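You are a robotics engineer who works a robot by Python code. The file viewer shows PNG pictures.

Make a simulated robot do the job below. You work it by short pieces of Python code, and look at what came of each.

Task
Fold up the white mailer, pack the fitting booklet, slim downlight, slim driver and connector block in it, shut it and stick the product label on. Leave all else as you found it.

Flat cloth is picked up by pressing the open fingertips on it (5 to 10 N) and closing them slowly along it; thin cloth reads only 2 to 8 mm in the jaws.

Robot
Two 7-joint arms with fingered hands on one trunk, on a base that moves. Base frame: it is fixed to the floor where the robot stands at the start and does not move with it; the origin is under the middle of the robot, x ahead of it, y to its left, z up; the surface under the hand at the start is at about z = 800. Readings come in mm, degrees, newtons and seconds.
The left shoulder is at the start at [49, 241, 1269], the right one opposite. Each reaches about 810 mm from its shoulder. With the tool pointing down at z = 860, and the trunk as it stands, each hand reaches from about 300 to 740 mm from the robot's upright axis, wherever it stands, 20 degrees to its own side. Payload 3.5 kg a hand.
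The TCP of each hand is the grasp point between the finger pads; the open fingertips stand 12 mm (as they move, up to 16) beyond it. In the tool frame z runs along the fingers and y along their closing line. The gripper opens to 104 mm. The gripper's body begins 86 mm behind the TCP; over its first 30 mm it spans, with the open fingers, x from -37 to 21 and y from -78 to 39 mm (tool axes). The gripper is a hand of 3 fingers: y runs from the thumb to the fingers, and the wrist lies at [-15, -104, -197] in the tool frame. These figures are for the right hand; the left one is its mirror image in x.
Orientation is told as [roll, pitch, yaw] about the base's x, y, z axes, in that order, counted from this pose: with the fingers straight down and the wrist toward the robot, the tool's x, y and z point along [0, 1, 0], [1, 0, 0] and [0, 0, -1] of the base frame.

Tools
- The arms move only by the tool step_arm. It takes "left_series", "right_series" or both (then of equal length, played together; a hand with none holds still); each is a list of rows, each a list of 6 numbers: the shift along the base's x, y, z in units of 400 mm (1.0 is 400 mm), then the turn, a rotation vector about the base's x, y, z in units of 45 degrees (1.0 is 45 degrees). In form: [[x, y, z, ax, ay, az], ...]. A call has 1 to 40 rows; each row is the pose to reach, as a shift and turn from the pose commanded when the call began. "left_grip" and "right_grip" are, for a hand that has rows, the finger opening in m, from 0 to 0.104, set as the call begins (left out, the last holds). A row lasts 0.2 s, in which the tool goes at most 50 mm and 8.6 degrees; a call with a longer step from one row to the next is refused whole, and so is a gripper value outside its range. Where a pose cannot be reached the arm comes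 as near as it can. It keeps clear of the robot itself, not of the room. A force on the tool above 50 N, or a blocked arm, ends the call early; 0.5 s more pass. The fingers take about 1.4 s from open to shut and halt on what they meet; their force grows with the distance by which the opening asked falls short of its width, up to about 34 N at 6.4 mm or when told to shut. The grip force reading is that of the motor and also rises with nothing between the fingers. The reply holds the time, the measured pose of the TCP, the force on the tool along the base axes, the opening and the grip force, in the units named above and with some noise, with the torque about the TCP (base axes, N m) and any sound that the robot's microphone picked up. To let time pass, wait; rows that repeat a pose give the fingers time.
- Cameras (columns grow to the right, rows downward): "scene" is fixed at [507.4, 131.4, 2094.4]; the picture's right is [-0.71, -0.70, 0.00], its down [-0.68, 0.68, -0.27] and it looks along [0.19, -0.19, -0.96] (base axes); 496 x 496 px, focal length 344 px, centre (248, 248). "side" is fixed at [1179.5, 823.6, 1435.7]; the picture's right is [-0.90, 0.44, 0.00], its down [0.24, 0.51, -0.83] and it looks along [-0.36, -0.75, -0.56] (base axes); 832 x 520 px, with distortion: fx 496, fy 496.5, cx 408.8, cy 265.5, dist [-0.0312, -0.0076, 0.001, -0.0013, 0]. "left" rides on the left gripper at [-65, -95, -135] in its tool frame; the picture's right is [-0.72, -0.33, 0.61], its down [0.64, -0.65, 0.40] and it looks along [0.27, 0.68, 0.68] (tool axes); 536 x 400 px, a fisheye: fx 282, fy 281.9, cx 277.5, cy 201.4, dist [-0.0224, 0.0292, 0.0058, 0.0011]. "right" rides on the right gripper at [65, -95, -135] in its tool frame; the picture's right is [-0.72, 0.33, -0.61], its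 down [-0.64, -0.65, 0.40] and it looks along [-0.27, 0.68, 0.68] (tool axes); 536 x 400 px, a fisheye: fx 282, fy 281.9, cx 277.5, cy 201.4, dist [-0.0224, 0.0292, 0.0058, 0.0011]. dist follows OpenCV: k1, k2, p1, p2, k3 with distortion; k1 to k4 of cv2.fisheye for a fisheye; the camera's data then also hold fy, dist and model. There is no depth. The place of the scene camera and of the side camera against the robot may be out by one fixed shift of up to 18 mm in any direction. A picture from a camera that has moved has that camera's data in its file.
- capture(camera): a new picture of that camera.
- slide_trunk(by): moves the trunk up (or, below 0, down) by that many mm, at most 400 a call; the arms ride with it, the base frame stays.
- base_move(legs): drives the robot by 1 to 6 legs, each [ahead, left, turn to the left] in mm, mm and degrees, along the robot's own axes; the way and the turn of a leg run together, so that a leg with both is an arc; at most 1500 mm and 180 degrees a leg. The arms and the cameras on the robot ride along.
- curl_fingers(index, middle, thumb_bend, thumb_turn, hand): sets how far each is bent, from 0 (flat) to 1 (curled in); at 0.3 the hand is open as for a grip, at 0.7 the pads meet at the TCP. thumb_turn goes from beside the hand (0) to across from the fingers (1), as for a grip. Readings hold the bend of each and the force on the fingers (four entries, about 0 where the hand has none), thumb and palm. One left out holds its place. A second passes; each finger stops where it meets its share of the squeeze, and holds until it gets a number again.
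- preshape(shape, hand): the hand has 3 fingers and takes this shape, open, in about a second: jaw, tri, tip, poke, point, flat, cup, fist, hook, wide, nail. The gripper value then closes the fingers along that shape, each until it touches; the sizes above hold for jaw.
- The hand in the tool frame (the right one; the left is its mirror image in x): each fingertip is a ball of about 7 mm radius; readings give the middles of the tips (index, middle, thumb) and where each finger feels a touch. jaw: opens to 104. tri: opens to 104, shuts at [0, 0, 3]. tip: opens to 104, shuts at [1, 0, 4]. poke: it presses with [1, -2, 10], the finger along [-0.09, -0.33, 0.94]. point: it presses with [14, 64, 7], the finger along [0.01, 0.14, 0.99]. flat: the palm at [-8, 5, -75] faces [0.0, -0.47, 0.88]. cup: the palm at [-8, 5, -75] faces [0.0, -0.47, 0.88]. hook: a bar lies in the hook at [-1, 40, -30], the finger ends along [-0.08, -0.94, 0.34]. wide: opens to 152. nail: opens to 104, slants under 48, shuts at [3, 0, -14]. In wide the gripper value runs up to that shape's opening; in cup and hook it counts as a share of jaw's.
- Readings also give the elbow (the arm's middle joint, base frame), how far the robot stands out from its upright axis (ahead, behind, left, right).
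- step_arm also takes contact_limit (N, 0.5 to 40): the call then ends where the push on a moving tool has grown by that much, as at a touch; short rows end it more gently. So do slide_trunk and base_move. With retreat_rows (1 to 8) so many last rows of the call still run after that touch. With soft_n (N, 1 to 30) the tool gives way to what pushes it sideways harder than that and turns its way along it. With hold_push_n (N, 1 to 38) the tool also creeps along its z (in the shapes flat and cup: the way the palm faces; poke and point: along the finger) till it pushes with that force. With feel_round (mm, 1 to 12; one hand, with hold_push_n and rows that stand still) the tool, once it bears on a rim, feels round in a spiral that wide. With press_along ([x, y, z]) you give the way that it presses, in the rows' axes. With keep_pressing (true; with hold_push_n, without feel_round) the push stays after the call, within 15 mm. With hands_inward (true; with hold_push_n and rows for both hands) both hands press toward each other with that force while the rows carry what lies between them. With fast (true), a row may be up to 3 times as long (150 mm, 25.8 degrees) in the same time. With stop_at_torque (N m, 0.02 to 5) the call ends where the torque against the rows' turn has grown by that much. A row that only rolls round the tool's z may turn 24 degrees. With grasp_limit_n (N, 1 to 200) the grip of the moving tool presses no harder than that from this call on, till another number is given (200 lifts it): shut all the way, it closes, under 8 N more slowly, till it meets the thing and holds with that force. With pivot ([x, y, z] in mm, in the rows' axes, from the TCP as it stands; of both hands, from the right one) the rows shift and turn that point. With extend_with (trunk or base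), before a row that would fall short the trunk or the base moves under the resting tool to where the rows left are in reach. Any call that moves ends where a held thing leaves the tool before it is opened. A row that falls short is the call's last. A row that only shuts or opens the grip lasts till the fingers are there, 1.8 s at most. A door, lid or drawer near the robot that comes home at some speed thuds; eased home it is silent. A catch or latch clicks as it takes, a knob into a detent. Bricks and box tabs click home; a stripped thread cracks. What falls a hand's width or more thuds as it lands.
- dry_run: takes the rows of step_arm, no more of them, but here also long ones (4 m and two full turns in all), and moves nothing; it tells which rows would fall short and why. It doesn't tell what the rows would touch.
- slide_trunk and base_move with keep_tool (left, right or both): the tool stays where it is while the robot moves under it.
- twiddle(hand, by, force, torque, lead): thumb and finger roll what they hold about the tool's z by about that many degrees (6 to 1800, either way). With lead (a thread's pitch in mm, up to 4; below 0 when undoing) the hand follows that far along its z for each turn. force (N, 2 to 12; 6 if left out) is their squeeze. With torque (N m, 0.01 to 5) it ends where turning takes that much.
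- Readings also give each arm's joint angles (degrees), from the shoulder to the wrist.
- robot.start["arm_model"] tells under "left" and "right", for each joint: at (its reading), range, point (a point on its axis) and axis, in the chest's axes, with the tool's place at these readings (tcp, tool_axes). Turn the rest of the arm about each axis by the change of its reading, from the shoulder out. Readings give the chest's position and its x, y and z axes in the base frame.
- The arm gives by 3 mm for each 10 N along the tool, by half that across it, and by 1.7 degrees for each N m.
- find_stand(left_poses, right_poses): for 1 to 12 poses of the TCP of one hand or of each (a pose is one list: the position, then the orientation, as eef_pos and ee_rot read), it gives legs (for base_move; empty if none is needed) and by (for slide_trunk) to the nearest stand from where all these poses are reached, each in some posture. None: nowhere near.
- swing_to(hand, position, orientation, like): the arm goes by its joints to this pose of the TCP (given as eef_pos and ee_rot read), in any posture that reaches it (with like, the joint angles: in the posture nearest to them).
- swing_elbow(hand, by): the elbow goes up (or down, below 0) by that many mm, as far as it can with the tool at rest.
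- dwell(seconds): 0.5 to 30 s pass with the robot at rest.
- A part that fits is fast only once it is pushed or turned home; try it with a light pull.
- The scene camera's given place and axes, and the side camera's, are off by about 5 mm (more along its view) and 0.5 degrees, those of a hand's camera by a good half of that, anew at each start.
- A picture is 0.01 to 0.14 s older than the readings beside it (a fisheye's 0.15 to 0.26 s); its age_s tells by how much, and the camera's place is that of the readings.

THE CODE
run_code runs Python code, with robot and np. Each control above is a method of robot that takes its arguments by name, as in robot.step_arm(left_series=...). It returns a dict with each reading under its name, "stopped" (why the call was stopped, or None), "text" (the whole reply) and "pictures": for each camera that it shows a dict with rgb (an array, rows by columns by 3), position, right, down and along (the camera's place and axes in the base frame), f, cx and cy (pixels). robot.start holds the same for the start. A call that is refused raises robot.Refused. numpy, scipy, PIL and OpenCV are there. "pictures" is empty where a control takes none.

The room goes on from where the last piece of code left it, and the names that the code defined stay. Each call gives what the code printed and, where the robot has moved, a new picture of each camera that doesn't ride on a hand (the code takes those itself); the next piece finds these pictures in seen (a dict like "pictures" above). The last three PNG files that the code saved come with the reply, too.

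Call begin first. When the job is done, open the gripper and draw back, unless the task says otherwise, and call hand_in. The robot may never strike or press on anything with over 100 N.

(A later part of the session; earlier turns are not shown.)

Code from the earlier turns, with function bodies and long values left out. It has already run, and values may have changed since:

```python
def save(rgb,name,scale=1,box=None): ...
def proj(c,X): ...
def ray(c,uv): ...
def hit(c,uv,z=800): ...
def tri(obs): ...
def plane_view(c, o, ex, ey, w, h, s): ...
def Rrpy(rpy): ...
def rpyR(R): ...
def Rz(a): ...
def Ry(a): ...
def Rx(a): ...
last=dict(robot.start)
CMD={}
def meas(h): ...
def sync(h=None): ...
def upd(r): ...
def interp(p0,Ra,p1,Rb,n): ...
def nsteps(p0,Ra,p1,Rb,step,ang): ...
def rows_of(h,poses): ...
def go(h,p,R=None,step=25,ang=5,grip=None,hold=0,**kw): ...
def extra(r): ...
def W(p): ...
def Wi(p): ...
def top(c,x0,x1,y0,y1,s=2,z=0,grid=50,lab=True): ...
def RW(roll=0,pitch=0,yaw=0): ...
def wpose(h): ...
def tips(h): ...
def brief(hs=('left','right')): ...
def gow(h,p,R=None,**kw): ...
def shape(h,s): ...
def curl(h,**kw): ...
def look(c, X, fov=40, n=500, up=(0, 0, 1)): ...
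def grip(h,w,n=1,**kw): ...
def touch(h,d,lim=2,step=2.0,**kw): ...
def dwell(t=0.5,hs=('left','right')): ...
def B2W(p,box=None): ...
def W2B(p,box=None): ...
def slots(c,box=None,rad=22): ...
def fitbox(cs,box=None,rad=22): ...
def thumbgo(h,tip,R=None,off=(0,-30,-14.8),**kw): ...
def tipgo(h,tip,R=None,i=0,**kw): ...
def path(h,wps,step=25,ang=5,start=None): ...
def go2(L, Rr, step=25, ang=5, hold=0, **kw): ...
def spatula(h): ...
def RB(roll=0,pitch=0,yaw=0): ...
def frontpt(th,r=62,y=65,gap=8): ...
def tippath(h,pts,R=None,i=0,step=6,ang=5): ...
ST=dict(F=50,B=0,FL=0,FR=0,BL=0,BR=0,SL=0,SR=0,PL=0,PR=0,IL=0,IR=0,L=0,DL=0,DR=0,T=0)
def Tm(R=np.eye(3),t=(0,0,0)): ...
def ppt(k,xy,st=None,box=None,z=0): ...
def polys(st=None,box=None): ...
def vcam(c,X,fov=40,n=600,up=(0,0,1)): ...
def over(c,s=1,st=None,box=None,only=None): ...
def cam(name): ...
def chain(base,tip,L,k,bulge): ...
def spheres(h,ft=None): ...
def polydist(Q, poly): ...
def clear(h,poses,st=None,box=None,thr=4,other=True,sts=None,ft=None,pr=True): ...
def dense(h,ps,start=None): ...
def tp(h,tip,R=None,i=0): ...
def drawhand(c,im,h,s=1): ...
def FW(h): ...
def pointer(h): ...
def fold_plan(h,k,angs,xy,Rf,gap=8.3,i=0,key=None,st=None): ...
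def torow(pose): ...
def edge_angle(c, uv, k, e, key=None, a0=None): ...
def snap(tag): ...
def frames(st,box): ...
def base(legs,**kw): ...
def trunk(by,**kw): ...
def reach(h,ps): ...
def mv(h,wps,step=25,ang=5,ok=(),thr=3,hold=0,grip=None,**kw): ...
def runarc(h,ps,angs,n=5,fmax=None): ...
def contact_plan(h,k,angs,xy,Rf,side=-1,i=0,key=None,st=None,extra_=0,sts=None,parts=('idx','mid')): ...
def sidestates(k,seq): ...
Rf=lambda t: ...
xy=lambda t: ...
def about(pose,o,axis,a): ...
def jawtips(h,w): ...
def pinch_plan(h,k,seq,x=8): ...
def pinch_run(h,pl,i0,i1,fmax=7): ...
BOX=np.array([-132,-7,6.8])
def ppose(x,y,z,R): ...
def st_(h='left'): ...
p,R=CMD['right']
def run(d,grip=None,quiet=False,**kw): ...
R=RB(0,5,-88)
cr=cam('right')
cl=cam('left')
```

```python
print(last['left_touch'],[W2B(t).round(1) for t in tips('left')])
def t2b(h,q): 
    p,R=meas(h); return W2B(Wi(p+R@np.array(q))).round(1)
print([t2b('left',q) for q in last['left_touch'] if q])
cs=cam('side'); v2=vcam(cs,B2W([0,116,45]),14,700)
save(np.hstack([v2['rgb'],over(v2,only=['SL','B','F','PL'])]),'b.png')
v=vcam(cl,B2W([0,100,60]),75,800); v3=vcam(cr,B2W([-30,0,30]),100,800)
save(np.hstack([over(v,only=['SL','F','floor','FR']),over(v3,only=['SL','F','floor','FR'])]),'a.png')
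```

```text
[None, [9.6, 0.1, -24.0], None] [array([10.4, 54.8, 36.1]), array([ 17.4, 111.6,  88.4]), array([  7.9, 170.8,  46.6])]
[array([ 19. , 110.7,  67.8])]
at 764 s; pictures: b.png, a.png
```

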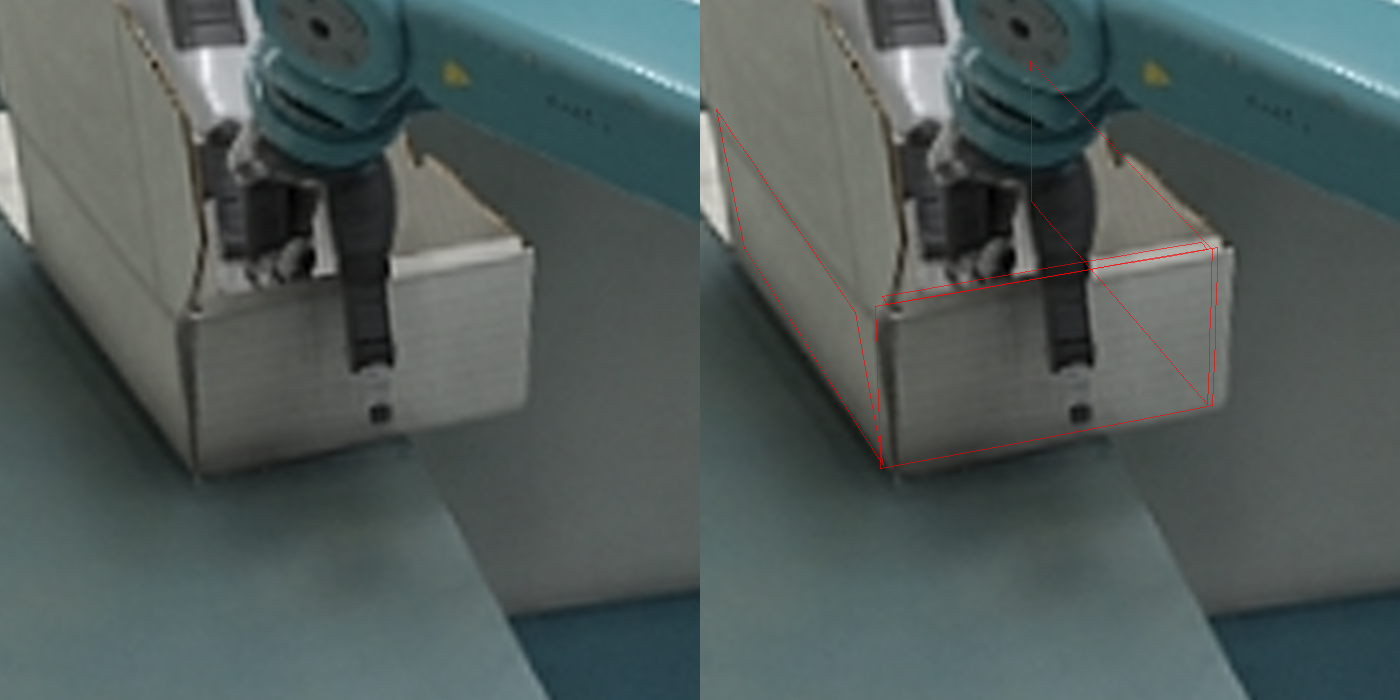

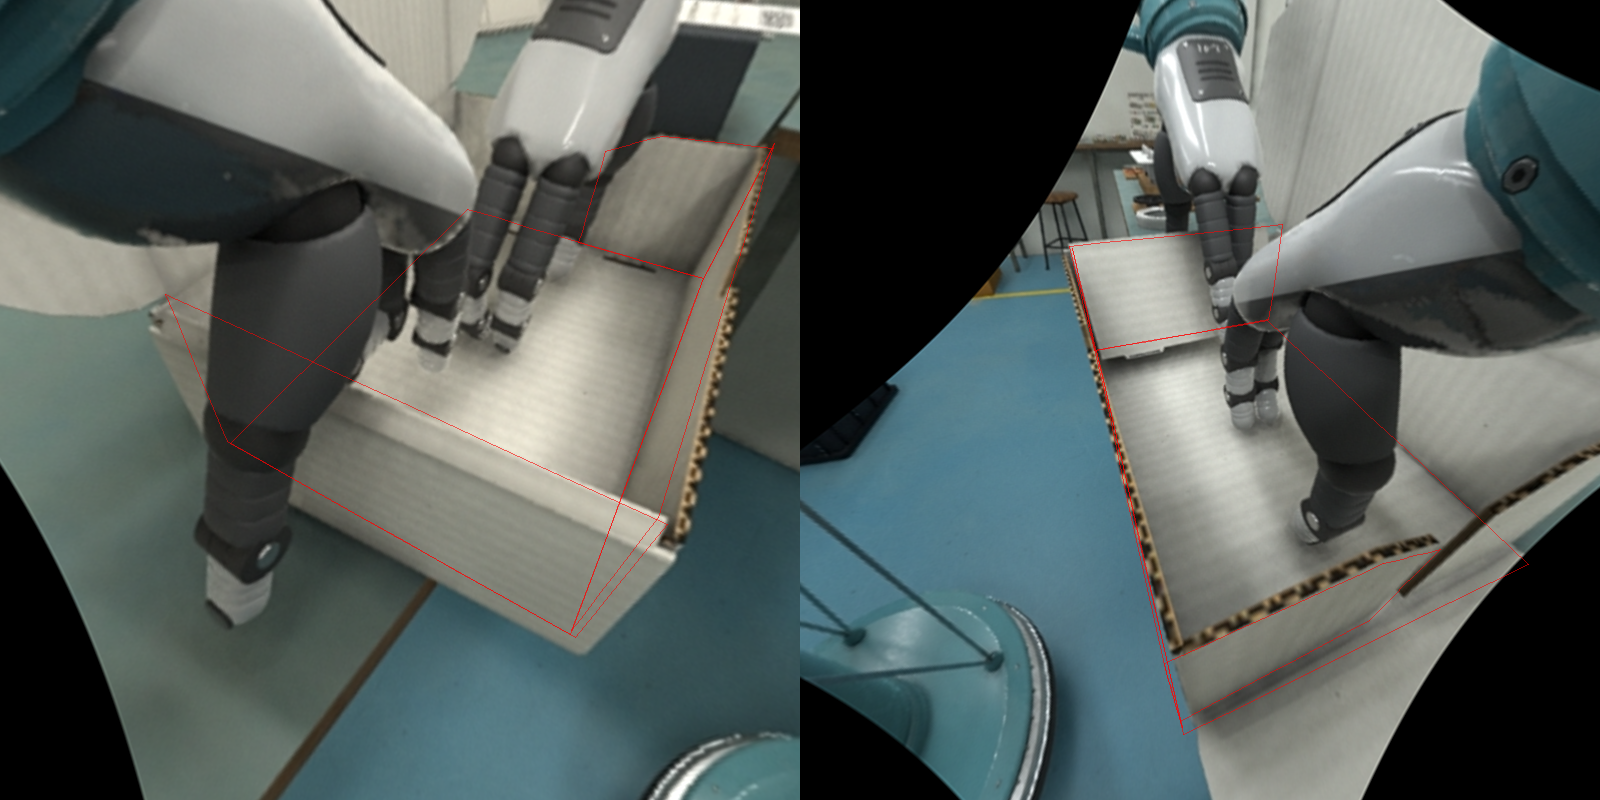

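```python
def hw(c,u,z): 
    p=np.asarray(c['position']); d=ray(c,np.array(u,float)).reshape(3); return Wi(p+d*((800+z-p[2])/d[2]))
print('FL bottom',hw(v,(582,655),0.5),'FL top',hw(v,(678,553),81),'BL top',hw(v,(152,330),81),'slot',hw(v,(629,264),2.8))
print('side BL',hw(v2,(197,478),0.5),'FL',hw(v2,(525,408),0.5))
print(B2W([-78.5,117.5,0]),B2W([78.5,117.5,0]),B2W([-40.5,-111,0]))
```

```text
FL bottom [-227.86111036  102.31737024    0.5       ] FL top [-227.81795894  104.29202884   81.        ] BL top [-79.2105985  130.65765304  81.        ] slot [-154.72791139 -117.16331461    2.8       ]
side BL [-73.37298928 125.37032095   0.5       ] FL [-228.950493    100.54589347    0.5       ]
[-223.86025866  100.37873569    0.        ] [-67.96467389 118.96815871   0.        ] [-159.0722626  -122.01453212    0.        ]
at 764 s; pictures: none, as the robot has not moved
```

```python
BOX[:]=[-132.5,-2.5,8.6]
R=RB(0,5,-88); r=go('left',ppose(12,95,40,R),R,step=4,ang=4,quiet=True,grasp_limit_n=6); st_()
shape('left','jaw'); shape('left','jaw'); st_(); print(last['left_fingertips'],last['left_bend'])
for ro in (20,-20):
    R=RB(ro,-8,-88); p=ppose(42,113,20,R); print(ro,W2B(Wi(p+R@np.array([15,-104,-197]))).round(),reach('left',[(p,R)]))
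cr=cam('right'); cl=cam('left')
save(np.hstack([over(vcam(cr,B2W([0,90,50]),45,700),only=['SL','F']),over(vcam(cl,B2W([0,100,60]),75,700),only=['SL','F'])]),'a.png')
```

```text
[10.1 93.5 45.5] [ -0.2   4.8 -79.5] w 93.0 [0.0, 0.0, 0.0, 0.1, 0.0, 0.1] [0.2 0.5 0.2] [ 0.2 -2.5 19. ]
[10.2 93.5 45.5] [ -0.1   4.8 -79.5] w 96.3 [0.0, 0.0, 0.1, 0.0, 0.1, 0.0] [-0.   0.9 -0.6] [-0.1 -2.8 18.9]
[[-6.3, 57.9, 3.6], [10.5, 58.2, 3.6], [0.8, -58.4, 1.8]] [0.31, 0.3, 0.34, 0.97]
20 [-17. 240. 197.] every row is in reach
-20 [120. 244. 187.] every row is in reach
at 770 s; pictures: scene, side, a.png
```

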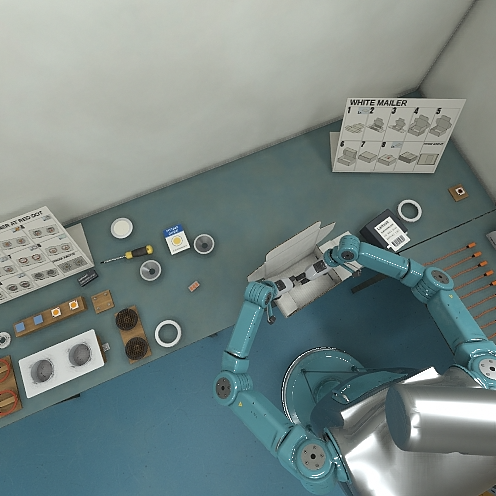

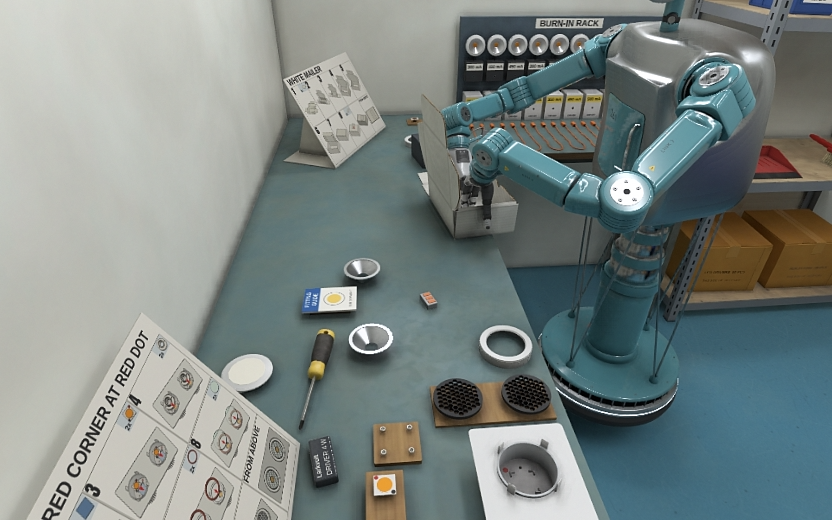

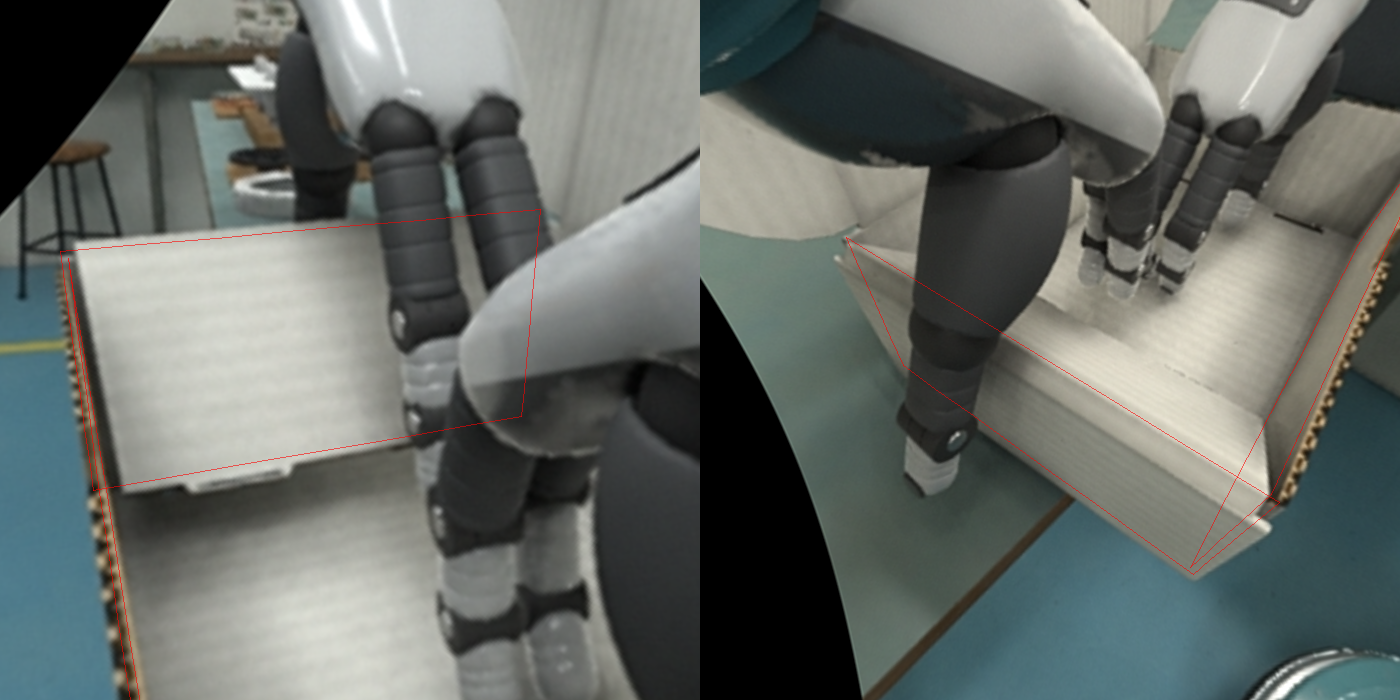

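```python
ST.update(SL=86,PL=62,IL=84)
R=RB(0,5,-88); go('left',ppose(12,110,42,R),R,step=6,ang=4,quiet=True)
R=RB(22,3,-88); p=ppose(42,110,38,R)
print(clear('left',path('left',[(Wi(p),R)]),thr=8))
go('left',p,R,step=8,ang=4,quiet=True); st_()
for w in (70,50,36,24):
    grip('left',w,2); st_()
    if w==50: go('left',ppose(42,112.5,38,R),R,quiet=True)
R=RB(22,-4,-88); go('left',ppose(42,112.5,32,R),R,step=4,ang=3,quiet=True); st_()
grip('left',14,3); st_()
print([W2B(t).round(1) for t in tips('left')], last['left_touch'])
cr=cam('right'); cl=cam('left')
save(np.hstack([vcam(cr,B2W([0,90,50]),45,700)['rgb'],vcam(cl,B2W([10,110,70]),60,700)['rgb']]),'a.png')
```

```text
{}
[ 39.2 109.9  44. ] [ 22.    3.  -79.5] w 96.3 [0.1, 0.0, 0.1, 0.0, 0.0, 0.0] [0.1 0.9 0.5] [-0.4  1.7 19.3]
[ 39.2 109.7  44. ] [ 21.9   3.  -79.5] w 69.1 [0.4, 0.0, 0.1, 0.1, 0.0, 0.1] [-0.5 -0.1  0.1] [ 1.1  1.1 18.8]
[ 39.1 109.7  44.1] [ 22.    3.  -79.5] w 49.5 [0.7, 0.1, 0.1, 0.0, 0.0, 0.1] [ 0.9 -1.2 -0.6] [ 0.1  0.5 19. ]
[ 39.4 111.1  42.2] [ 22.    3.  -79.5] w 36.5 [0.9, 0.0, 0.1, 0.0, 0.0, 0.0] [-0.5 -0.5 -0.2] [ 0.2 -0.1 19.3]
[ 39.3 111.6  42.4] [ 22.    3.  -79.5] w 23.0 [0.8, 0.3, 0.0, 0.1, 1.7, 0.1] [0.  0.8 1. ] [ 0.   0.4 18.7]
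[ 38.3 112.6  37.7] [ 21.9  -4.  -79.5] w 22.1 [0.1, 0.9, 0.0, 0.0, 0.1, 0.0] [-0.2 -0.5  0.9] [ 0.7 -0.2 18.6]
[ 38.7 114.3  37.6] [ 21.9  -3.9 -79.5] w 18.4 [1.2, 0.2, 0.0, 0.0, 3.8, 0.1] [ 0.3  2.9 -1.3] [-0.1 -1.7 19.2]
[array([35.1, 98.8, 33.7]), array([50.8, 99. , 40.4]), array([ 38.6, 127.6,  34.4])] [[-5.9, 9.4, 3.6], None, [-1.0, -8.2, 3.6]]
at 786 s; pictures: scene, side, a.png
```

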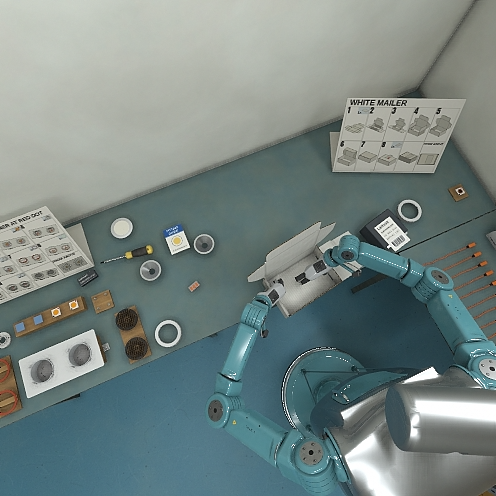

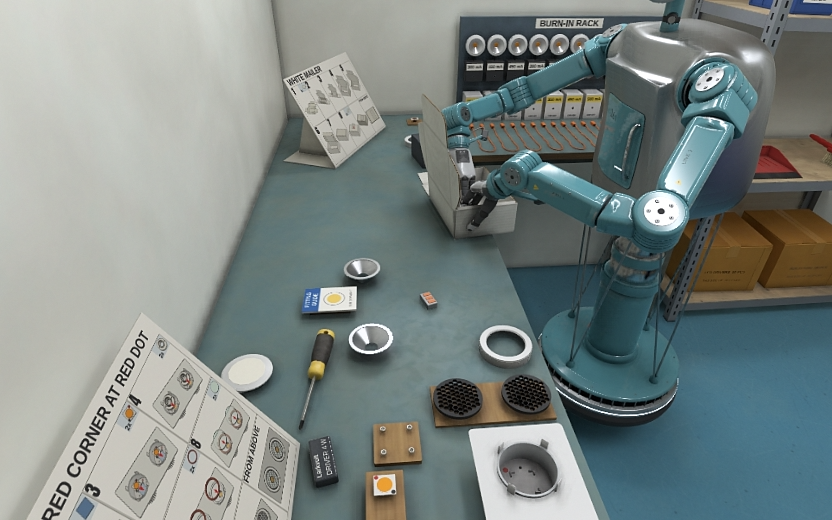

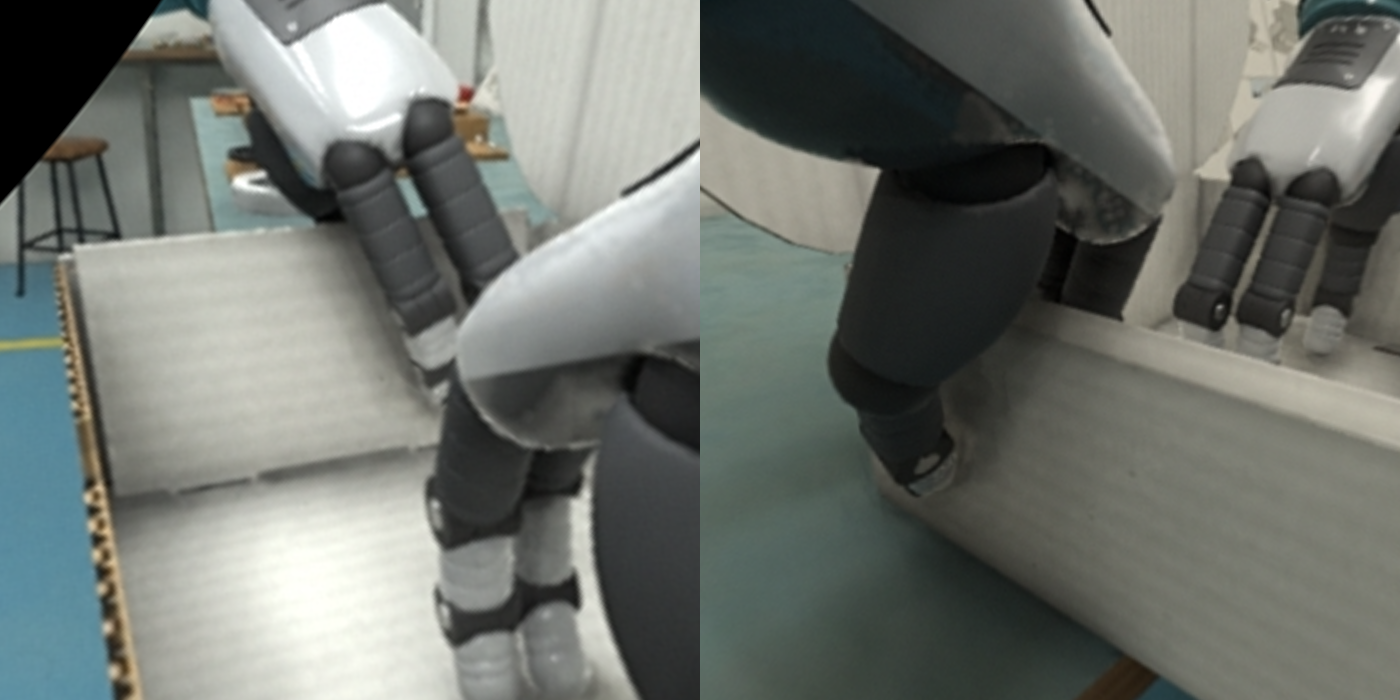

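```python
BOX[:2]+=[-0.4,2.8]
R=RB(24,-6,-88)
for z in (27,23,20,17.5,15.5,13.5,12):
    r=go('left',ppose(42,112.8,z,R),R,step=4,ang=3,quiet=True); st_(); print('    ',last['left_touch'])
    if FW('left')[2]>8 or max(last['left_finger forces'][:5])>7: break
print([W2B(t).round(1) for t in tips('left')])
cr=cam('right'); cl=cam('left')
save(np.hstack([vcam(cr,B2W([-30,108,20]),25,700)['rgb'],vcam(cl,B2W([10,110,70]),60,700)['rgb']]),'a.png')
```

```text
[ 39.1 113.   33.6] [ 24.   -6.3 -79.5] w 16.5 [0.9, 0.3, 0.1, 0.0, 3.7, 0.0] [-0.7  2.2  3.3] [ 0.3  0.4 17.9]
     [[-5.3, 8.1, 3.3], [11.0, 8.8, 2.3], [-0.7, -5.5, 2.8]]
[ 40.4 112.1  30.6] [ 24.   -6.3 -79.5] w 14.2 [0.0, 1.0, 0.0, 0.1, 1.5, 0.0] [-0.1  0.8  1.9] [-0.4 -0.7 19.1]
     [None, [11.0, 8.2, 3.0], [-1.1, -5.3, 2.9]]
[ 39.3 112.6  25.5] [ 24.   -6.1 -79.6] w 15.3 [0.5, 0.6, 0.1, 0.0, 3.6, 0.2] [0.1 2.7 2.5] [ 0.   0.4 17.9]
     [[-6.2, 7.0, 2.6], [11.5, 6.3, 3.7], [-0.9, -4.6, 3.5]]
[ 38.5 112.6  22.9] [ 23.9  -6.1 -79.7] w 12.4 [0.2, 0.6, 0.0, 0.0, 1.8, 0.0] [0.7 0.3 0.6] [ 0.1  0.  17.4]
     [None, [11.4, 8.1, 3.4], [-1.3, -6.4, 4.0]]
[ 38.6 111.6  20.8] [ 23.9  -6.1 -79.7] w 13.3 [0.1, 0.6, 0.1, 0.1, 1.1, 0.1] [-0.3  0.4  0.8] [ 0.6  0.  17.8]
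     [None, [10.4, 8.4, 3.1], [0.0, -7.1, 3.9]]
[ 38.2 112.4  19.1] [ 24.   -6.1 -79.6] w 13.4 [0.0, 0.9, 0.0, 0.0, 1.0, 0.0] [-0.2  0.7  1.3] [ 0.3  0.1 19.2]
     [None, [11.1, 9.8, 3.2], [-1.1, -5.5, 3.9]]
[ 37.4 113.6  17.4] [ 23.9  -6.2 -79.7] w 13.4 [0.0, 0.9, 0.1, 0.1, 0.5, 0.4] [ 0.6 -0.8  2.6] [ 1.2 -0.8 19.4]
     [None, [11.2, 9.1, 3.0], [-1.2, -5.9, 3.9]]
[array([33.5, 97.4, 12.8]), array([49.7, 99. , 20.5]), array([ 38.6, 126.6,  13.3])]
at 792 s; pictures: scene, side, a.png
```

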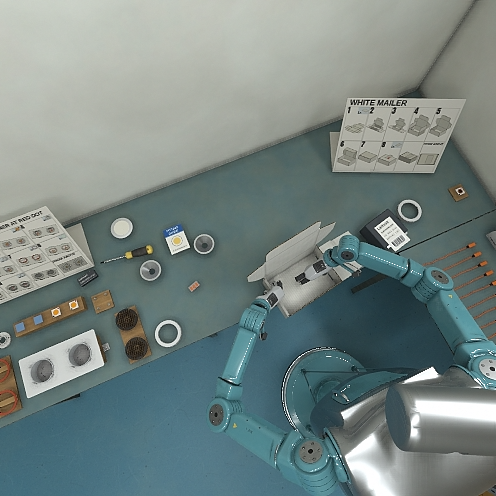

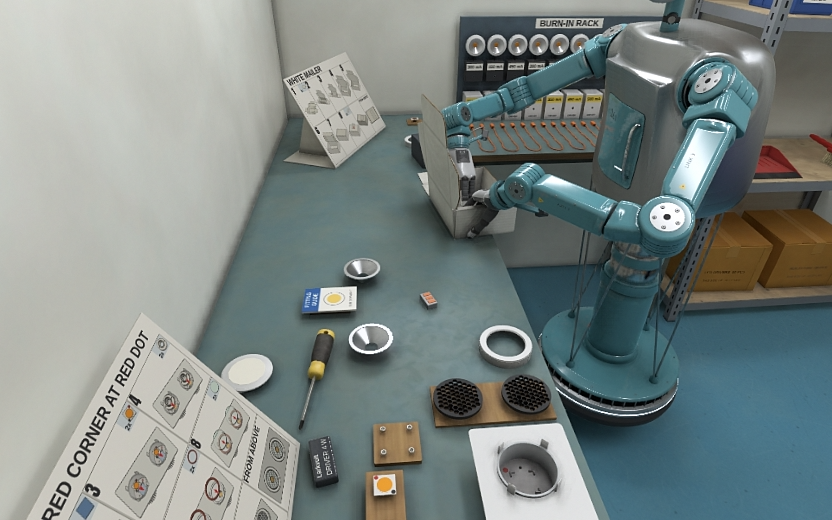

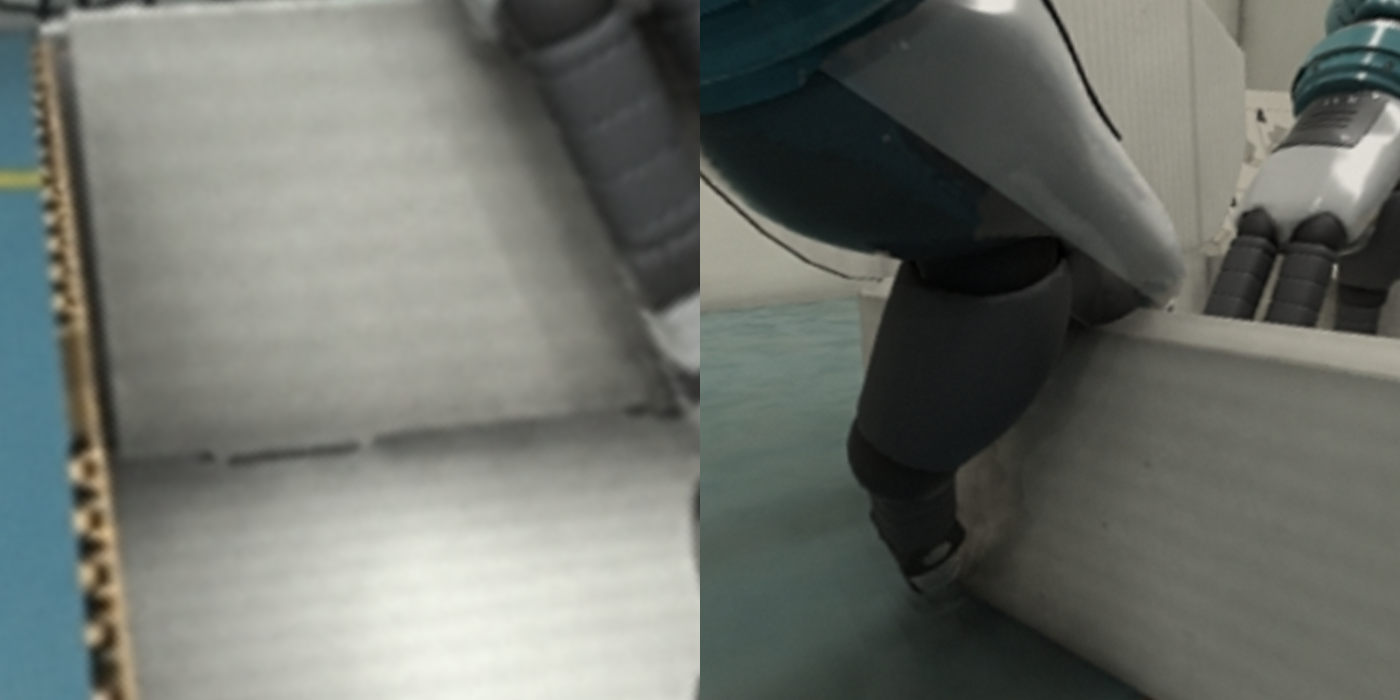

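```python
go('left',ppose(42,113.3,12.5,R),R,quiet=True)
grip('left',9,3); st_()
ims=[]
for ro in (26,28,30,32,34,36):
    R=RB(ro,-6,-88); r=go('left',ppose(42,113.3,12.5,R),R,step=4,ang=3,hold=1,quiet=True); st_()
    if 'click' in r['text'] or FW('left')[2]>22: break
print([W2B(t).round(1) for t in tips('left')],last['left_touch'])
cr=cam('right'); cl=cam('left')
save(np.hstack([vcam(cr,B2W([-30,108,20]),25,700)['rgb'],vcam(cl,B2W([10,110,70]),60,700)['rgb']]),'a.png')
```

```text
[ 39.  113.3  16.4] [ 23.8  -6.  -79.5] w 12.5 [0.8, 0.6, 0.0, 0.0, 3.6, 0.6] [-0.9  1.6  0.1] [-0.8 -1.  19.2]
[ 38.7 113.6  18.1] [ 26.1  -5.9 -79.3] w 10.1 [0.5, 0.8, 0.1, 0.1, 5.1, 0.9] [-0.8  2.7 -0.1] [ 0.3 -0.4 19.3]
[ 38.8 113.4  18.1] [ 27.7  -5.8 -79.4] w 10.1 [0.5, 0.9, 0.0, 0.0, 5.4, 2.0] [-0.2  4.4 -0.1] [-0.4  0.5 18.8]
[ 40.2 113.1  18.3] [ 29.5  -6.  -79.3] w 10.2 [0.4, 0.9, 0.0, 0.1, 4.4, 5.4] [1.4 1.2 2.1] [-1.3  1.6 19. ]
[ 39.1 113.8  18.6] [ 31.2  -6.2 -79. ] w 10.1 [0.4, 0.8, 0.0, 0.0, 5.1, 8.3] [3.1 1.8 4.7] [ 0.2  0.1 18.7]
[ 39.4 113.   19.4] [ 32.9  -6.2 -79.1] w 11.0 [0.4, 0.6, 0.0, 0.0, 5.4, 10.8] [1.8 3.1 5.7] [ 0.6  0.1 18.7]
[ 38.8 113.7  21.9] [ 34.6  -5.9 -79. ] w 11.3 [0.3, 0.5, 0.0, 0.0, 5.4, 14.7] [ 3.3  1.  10.5] [-0.   0.6 18.6]
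[array([ 36.5, 102.6,  18.3]), array([ 50.1, 104.1,  26.8]), array([ 39.9, 123.9,  17.9])] [None, [11.7, 5.6, 3.2], [-1.1, -5.6, 2.4]]
at 799 s; pictures: scene, side, a.png
```

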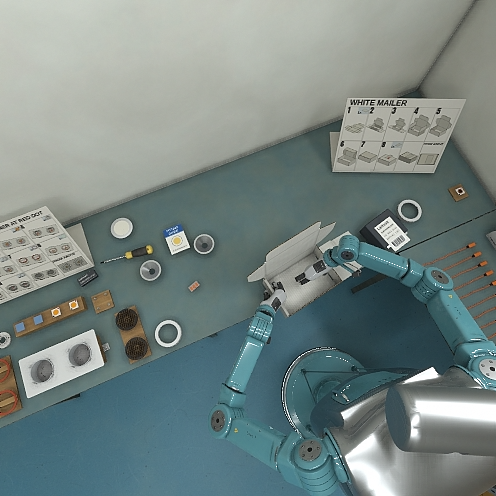

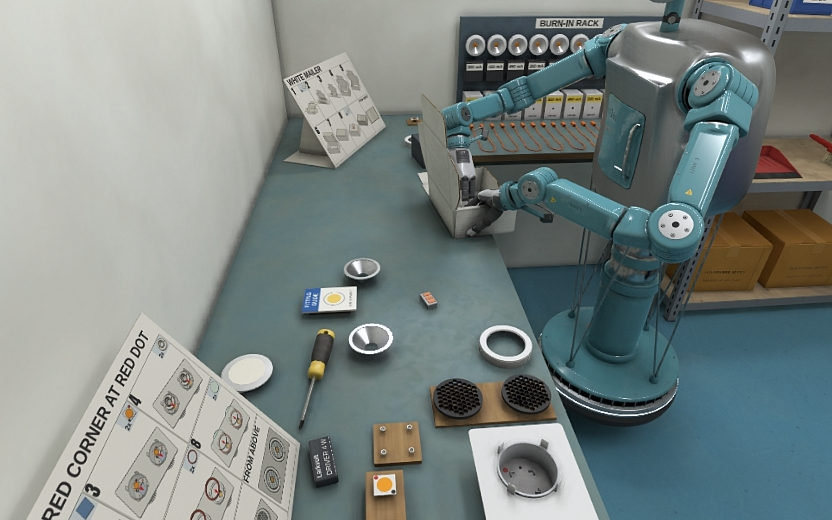

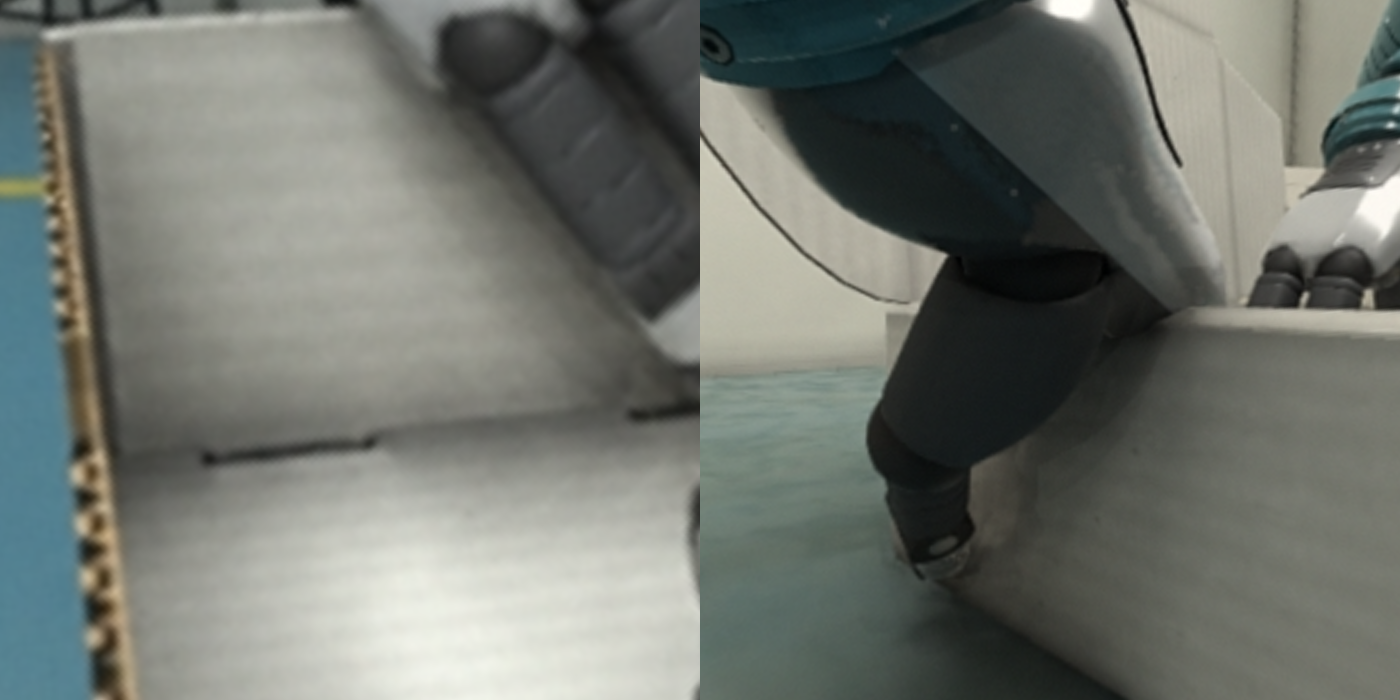

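```python
r=grip('left',0,4,grasp_limit_n=20); st_()
for dz in (1.5,3,4.5):
    if 'click' in r['text'] or FW('left')[2]>22: break
    r=go('left',ppose(42,113.3,12.5-dz,R),R,step=4,ang=3,hold=1,quiet=True); st_()
print([W2B(t).round(1) for t in tips('left')],last['left_touch'])
cr=cam('right'); cl=cam('left')
save(np.hstack([vcam(cr,B2W([-30,108,20]),25,700)['rgb'],vcam(cl,B2W([10,110,70]),60,700)['rgb']]),'a.png')
```

```text
[ 39.1 114.   21.5] [ 34.8  -5.6 -79.1] w 8.8 [8.5, 4.4, 0.0, 0.1, 19.0, 13.8] [2.8 1.7 9.9] [-0.6 -0.6 17.8]
[ 39.2 114.   21.4] [ 34.8  -5.6 -79. ] w 8.8 [8.3, 4.6, 0.0, 0.0, 19.6, 14.7] [ 2.1  2.4 12. ] [ 0.5  0.1 18.1]
[ 39.4 113.4  20.5] [ 34.7  -5.6 -78.9] w 8.8 [8.2, 4.6, 0.0, 0.1, 19.5, 15.3] [ 3.1  2.6 13.4] [-0.  -1.  18.4]
[ 39.2 113.1  20.1] [ 34.6  -5.6 -78.8] w 7.9 [8.8, 4.3, 0.0, 0.1, 20.9, 16.4] [ 1.1  2.8 17.4] [ 0.8 -0.3 17. ]
[array([ 37.6, 104.2,  17.4]), array([ 50.5, 103.7,  24.6]), array([ 40.9, 123.6,  16.6])] [[-4.1, 3.4, 1.9], [11.0, 4.5, 2.2], [-0.2, -4.7, 2.9]]
at 803 s; pictures: scene, side, a.png
```

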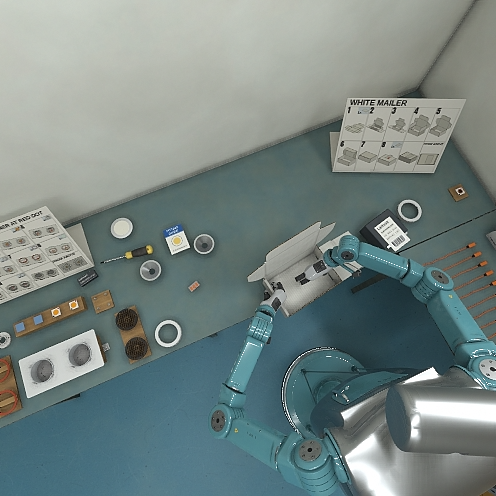

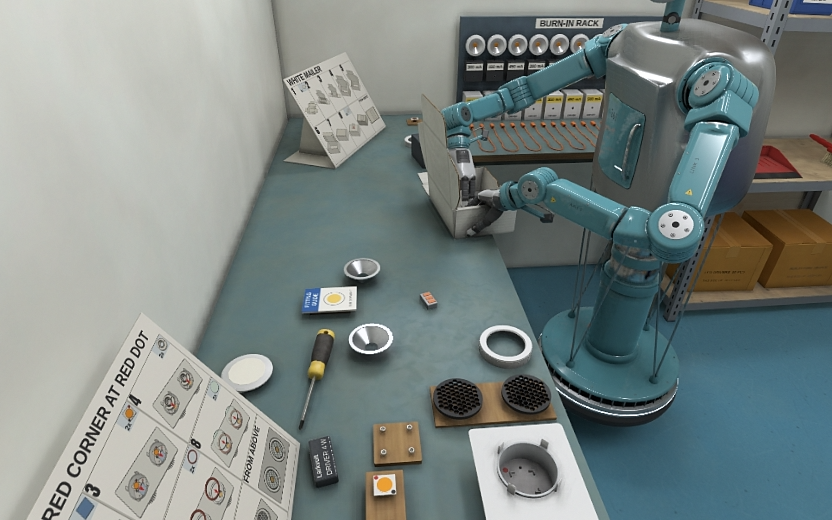

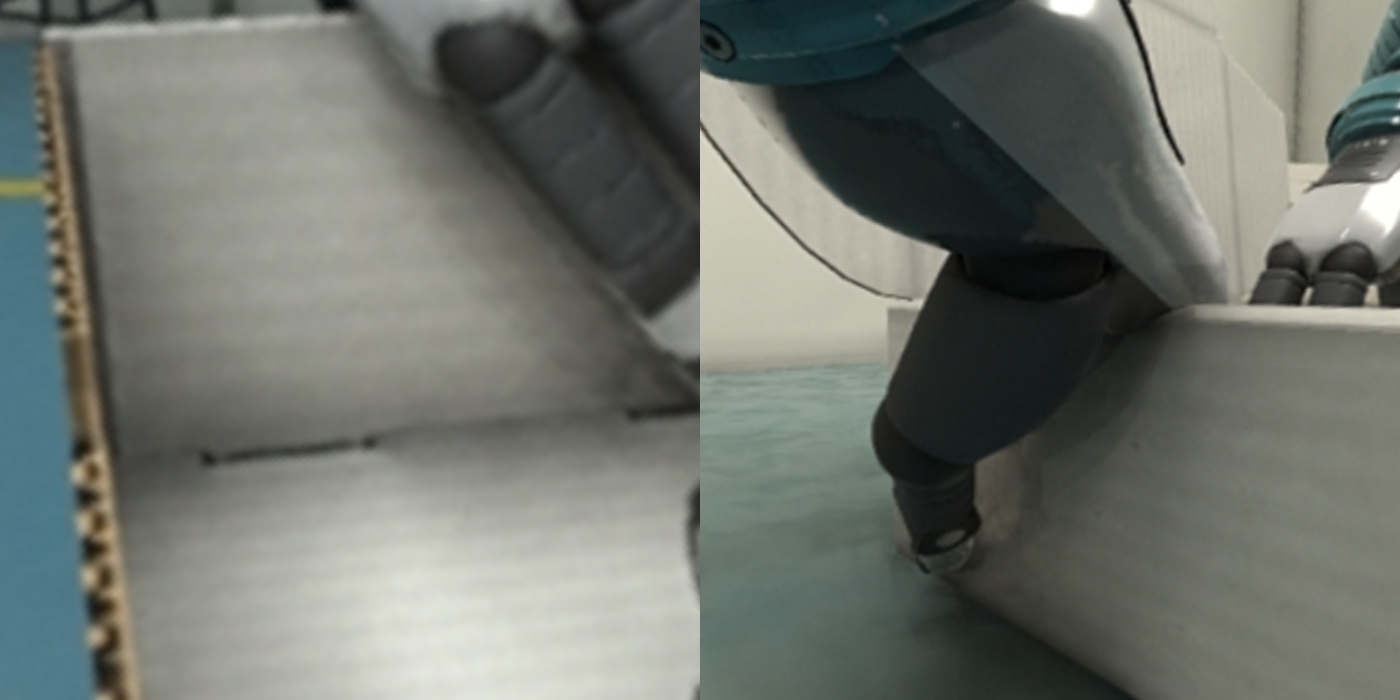

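```python
ims=[]
r=grip('left',11,3,grasp_limit_n=5); st_()
r=go('left',ppose(42,113.3,6,R),R,step=4,ang=3,hold=1,quiet=True); st_()
ims.append(vcam(cam('right'),B2W([-40,108,10]),16,500)['rgb'])
r=grip('left',0,3,grasp_limit_n=25); st_()
ims.append(vcam(cam('right'),B2W([-40,108,10]),16,500)['rgb'])
r=grip('left',26,3); st_(); print(last['left_touch'])
cr=cam('right')
ims.append(vcam(cr,B2W([-40,108,10]),16,500)['rgb'])
save(np.hstack(ims),'a.png')
```

```text
[ 38.4 113.7  20.4] [ 33.7  -5.5 -78.5] w 11.6 [0.4, 0.3, 0.1, 0.1, 1.0, 2.5] [-0.4  0.   2. ] [ 0.4  1.8 18.1]
  >> heard: click, click
[ 38.7 111.5  20. ] [ 34.6  -6.2 -78.9] w 8.4 [0.8, 0.0, 0.1, 0.0, 4.0, 16.1] [ 3.  -0.2 17.2] [ 0.8  0.9 17.7]
[ 38.  111.5  18.5] [ 34.3  -6.  -78.7] w 7.7 [10.9, 6.3, 0.0, 0.0, 21.5, 22.6] [ 2.9 -1.2 17.5] [ 0.2  0.8 17.7]
  >> left hand out of reach, approached as far as the arm can: row 1 (row 1: the arm can't take that pose from this posture; short by 0.0 mm and 3.0 degrees)
[ 37.9 111.   19.3] [ 33.   -5.6 -78.3] w 25.0 [0.0, 0.0, 0.0, 0.0, 0.0, 2.7] [ 0.5 -1.1  2.2] [-0.3 -0.4 18.4]
[[-4.3, 2.9, 1.2], [12.2, 4.1, 2.7], [1.3, -6.5, 3.1]]
at 809 s; pictures: scene, side, a.png
```

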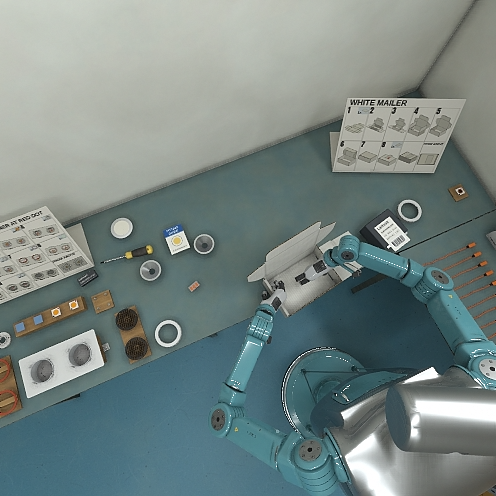

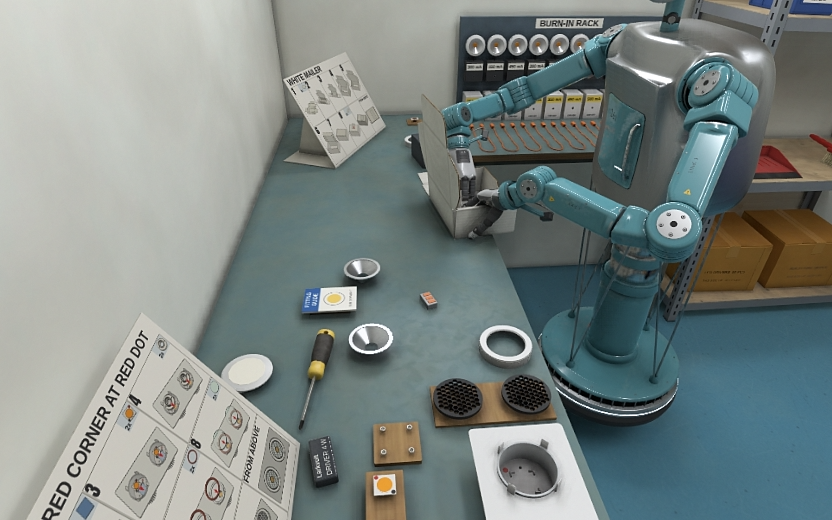

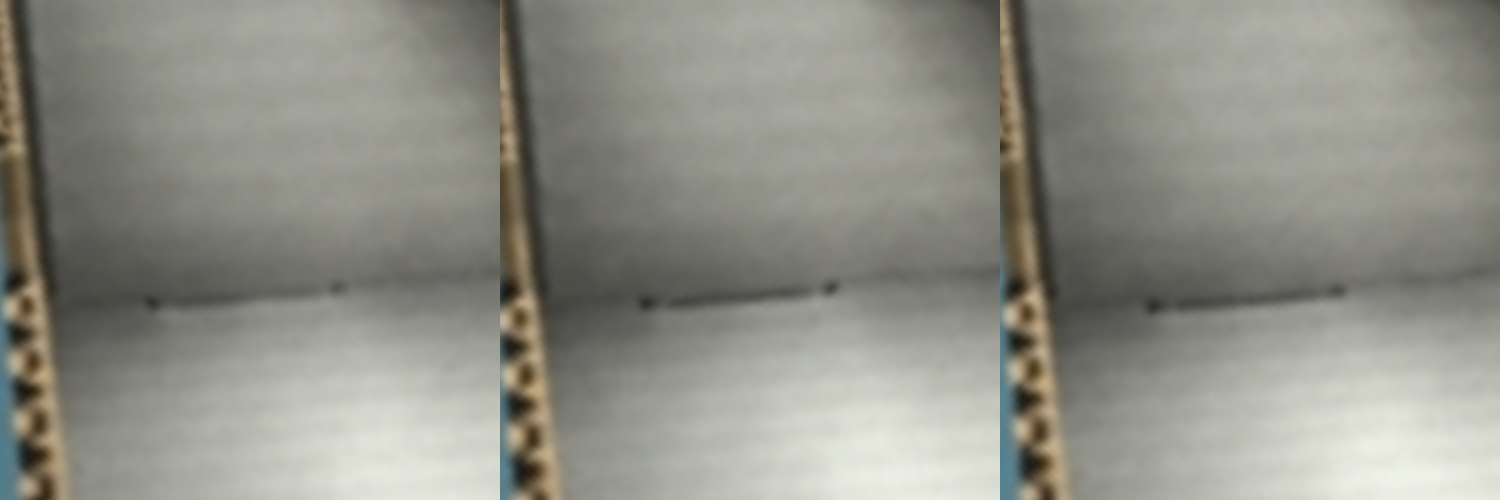

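```python
sync('left'); ST.update(SL=90,PL=90,IL=90)
for k in 'LR': pass
R1=RB(24,-4,-88); R2=RB(0,0,-90)
run({'left':path('left',[(Wi(ppose(40,112.5,30,R1)),R1),(Wi(ppose(0,113,45,R2)),R2)],8,4)},grip={'left':34})
p,R=CMD['right']; go('right',p+[0,0,25],R,step=6,quiet=True)
mv('right',[(Wi(p)+[-10,0,130],R)],step=20)
cr=cam('right'); cl=cam('left'); cs=cam('side')
print(fitbox([cr,cl]))
v2=vcam(cs,B2W([0,60,110]),24,700)
save(np.hstack([over(vcam(cr,B2W([0,0,20]),90,700)),over(v2)]),'a.png')
```

```text
left [-150.7, 115.2, 40.0] [0.0, -0.1, -81.6] F [0.0, 0.4, 0.0] w 32.8 ff [0.0, 0.1, 0.1, 0.0, 0.1, 0.0] tips [[-152.2, 90.4, 35.8], [-135.9, 93.2, 35.8], [-155.0, 140.4, 36.6]]
  right [-137.1, -47.3, 135.6] [-0.5, -0.4, 91.5] F [-0.5, 0.4, 0.6] w 59.5 ff [0.0, 0.0, 0.2, 0.1, 0.0, 0.1] tips [[-143.8, -10.4, 132.0], [-127.0, -9.9, 132.7], [-135.9, -84.9, 132.1]]
[(0, [-108.8, 135.7])]
None
at 814 s; pictures: scene, side, a.png
```

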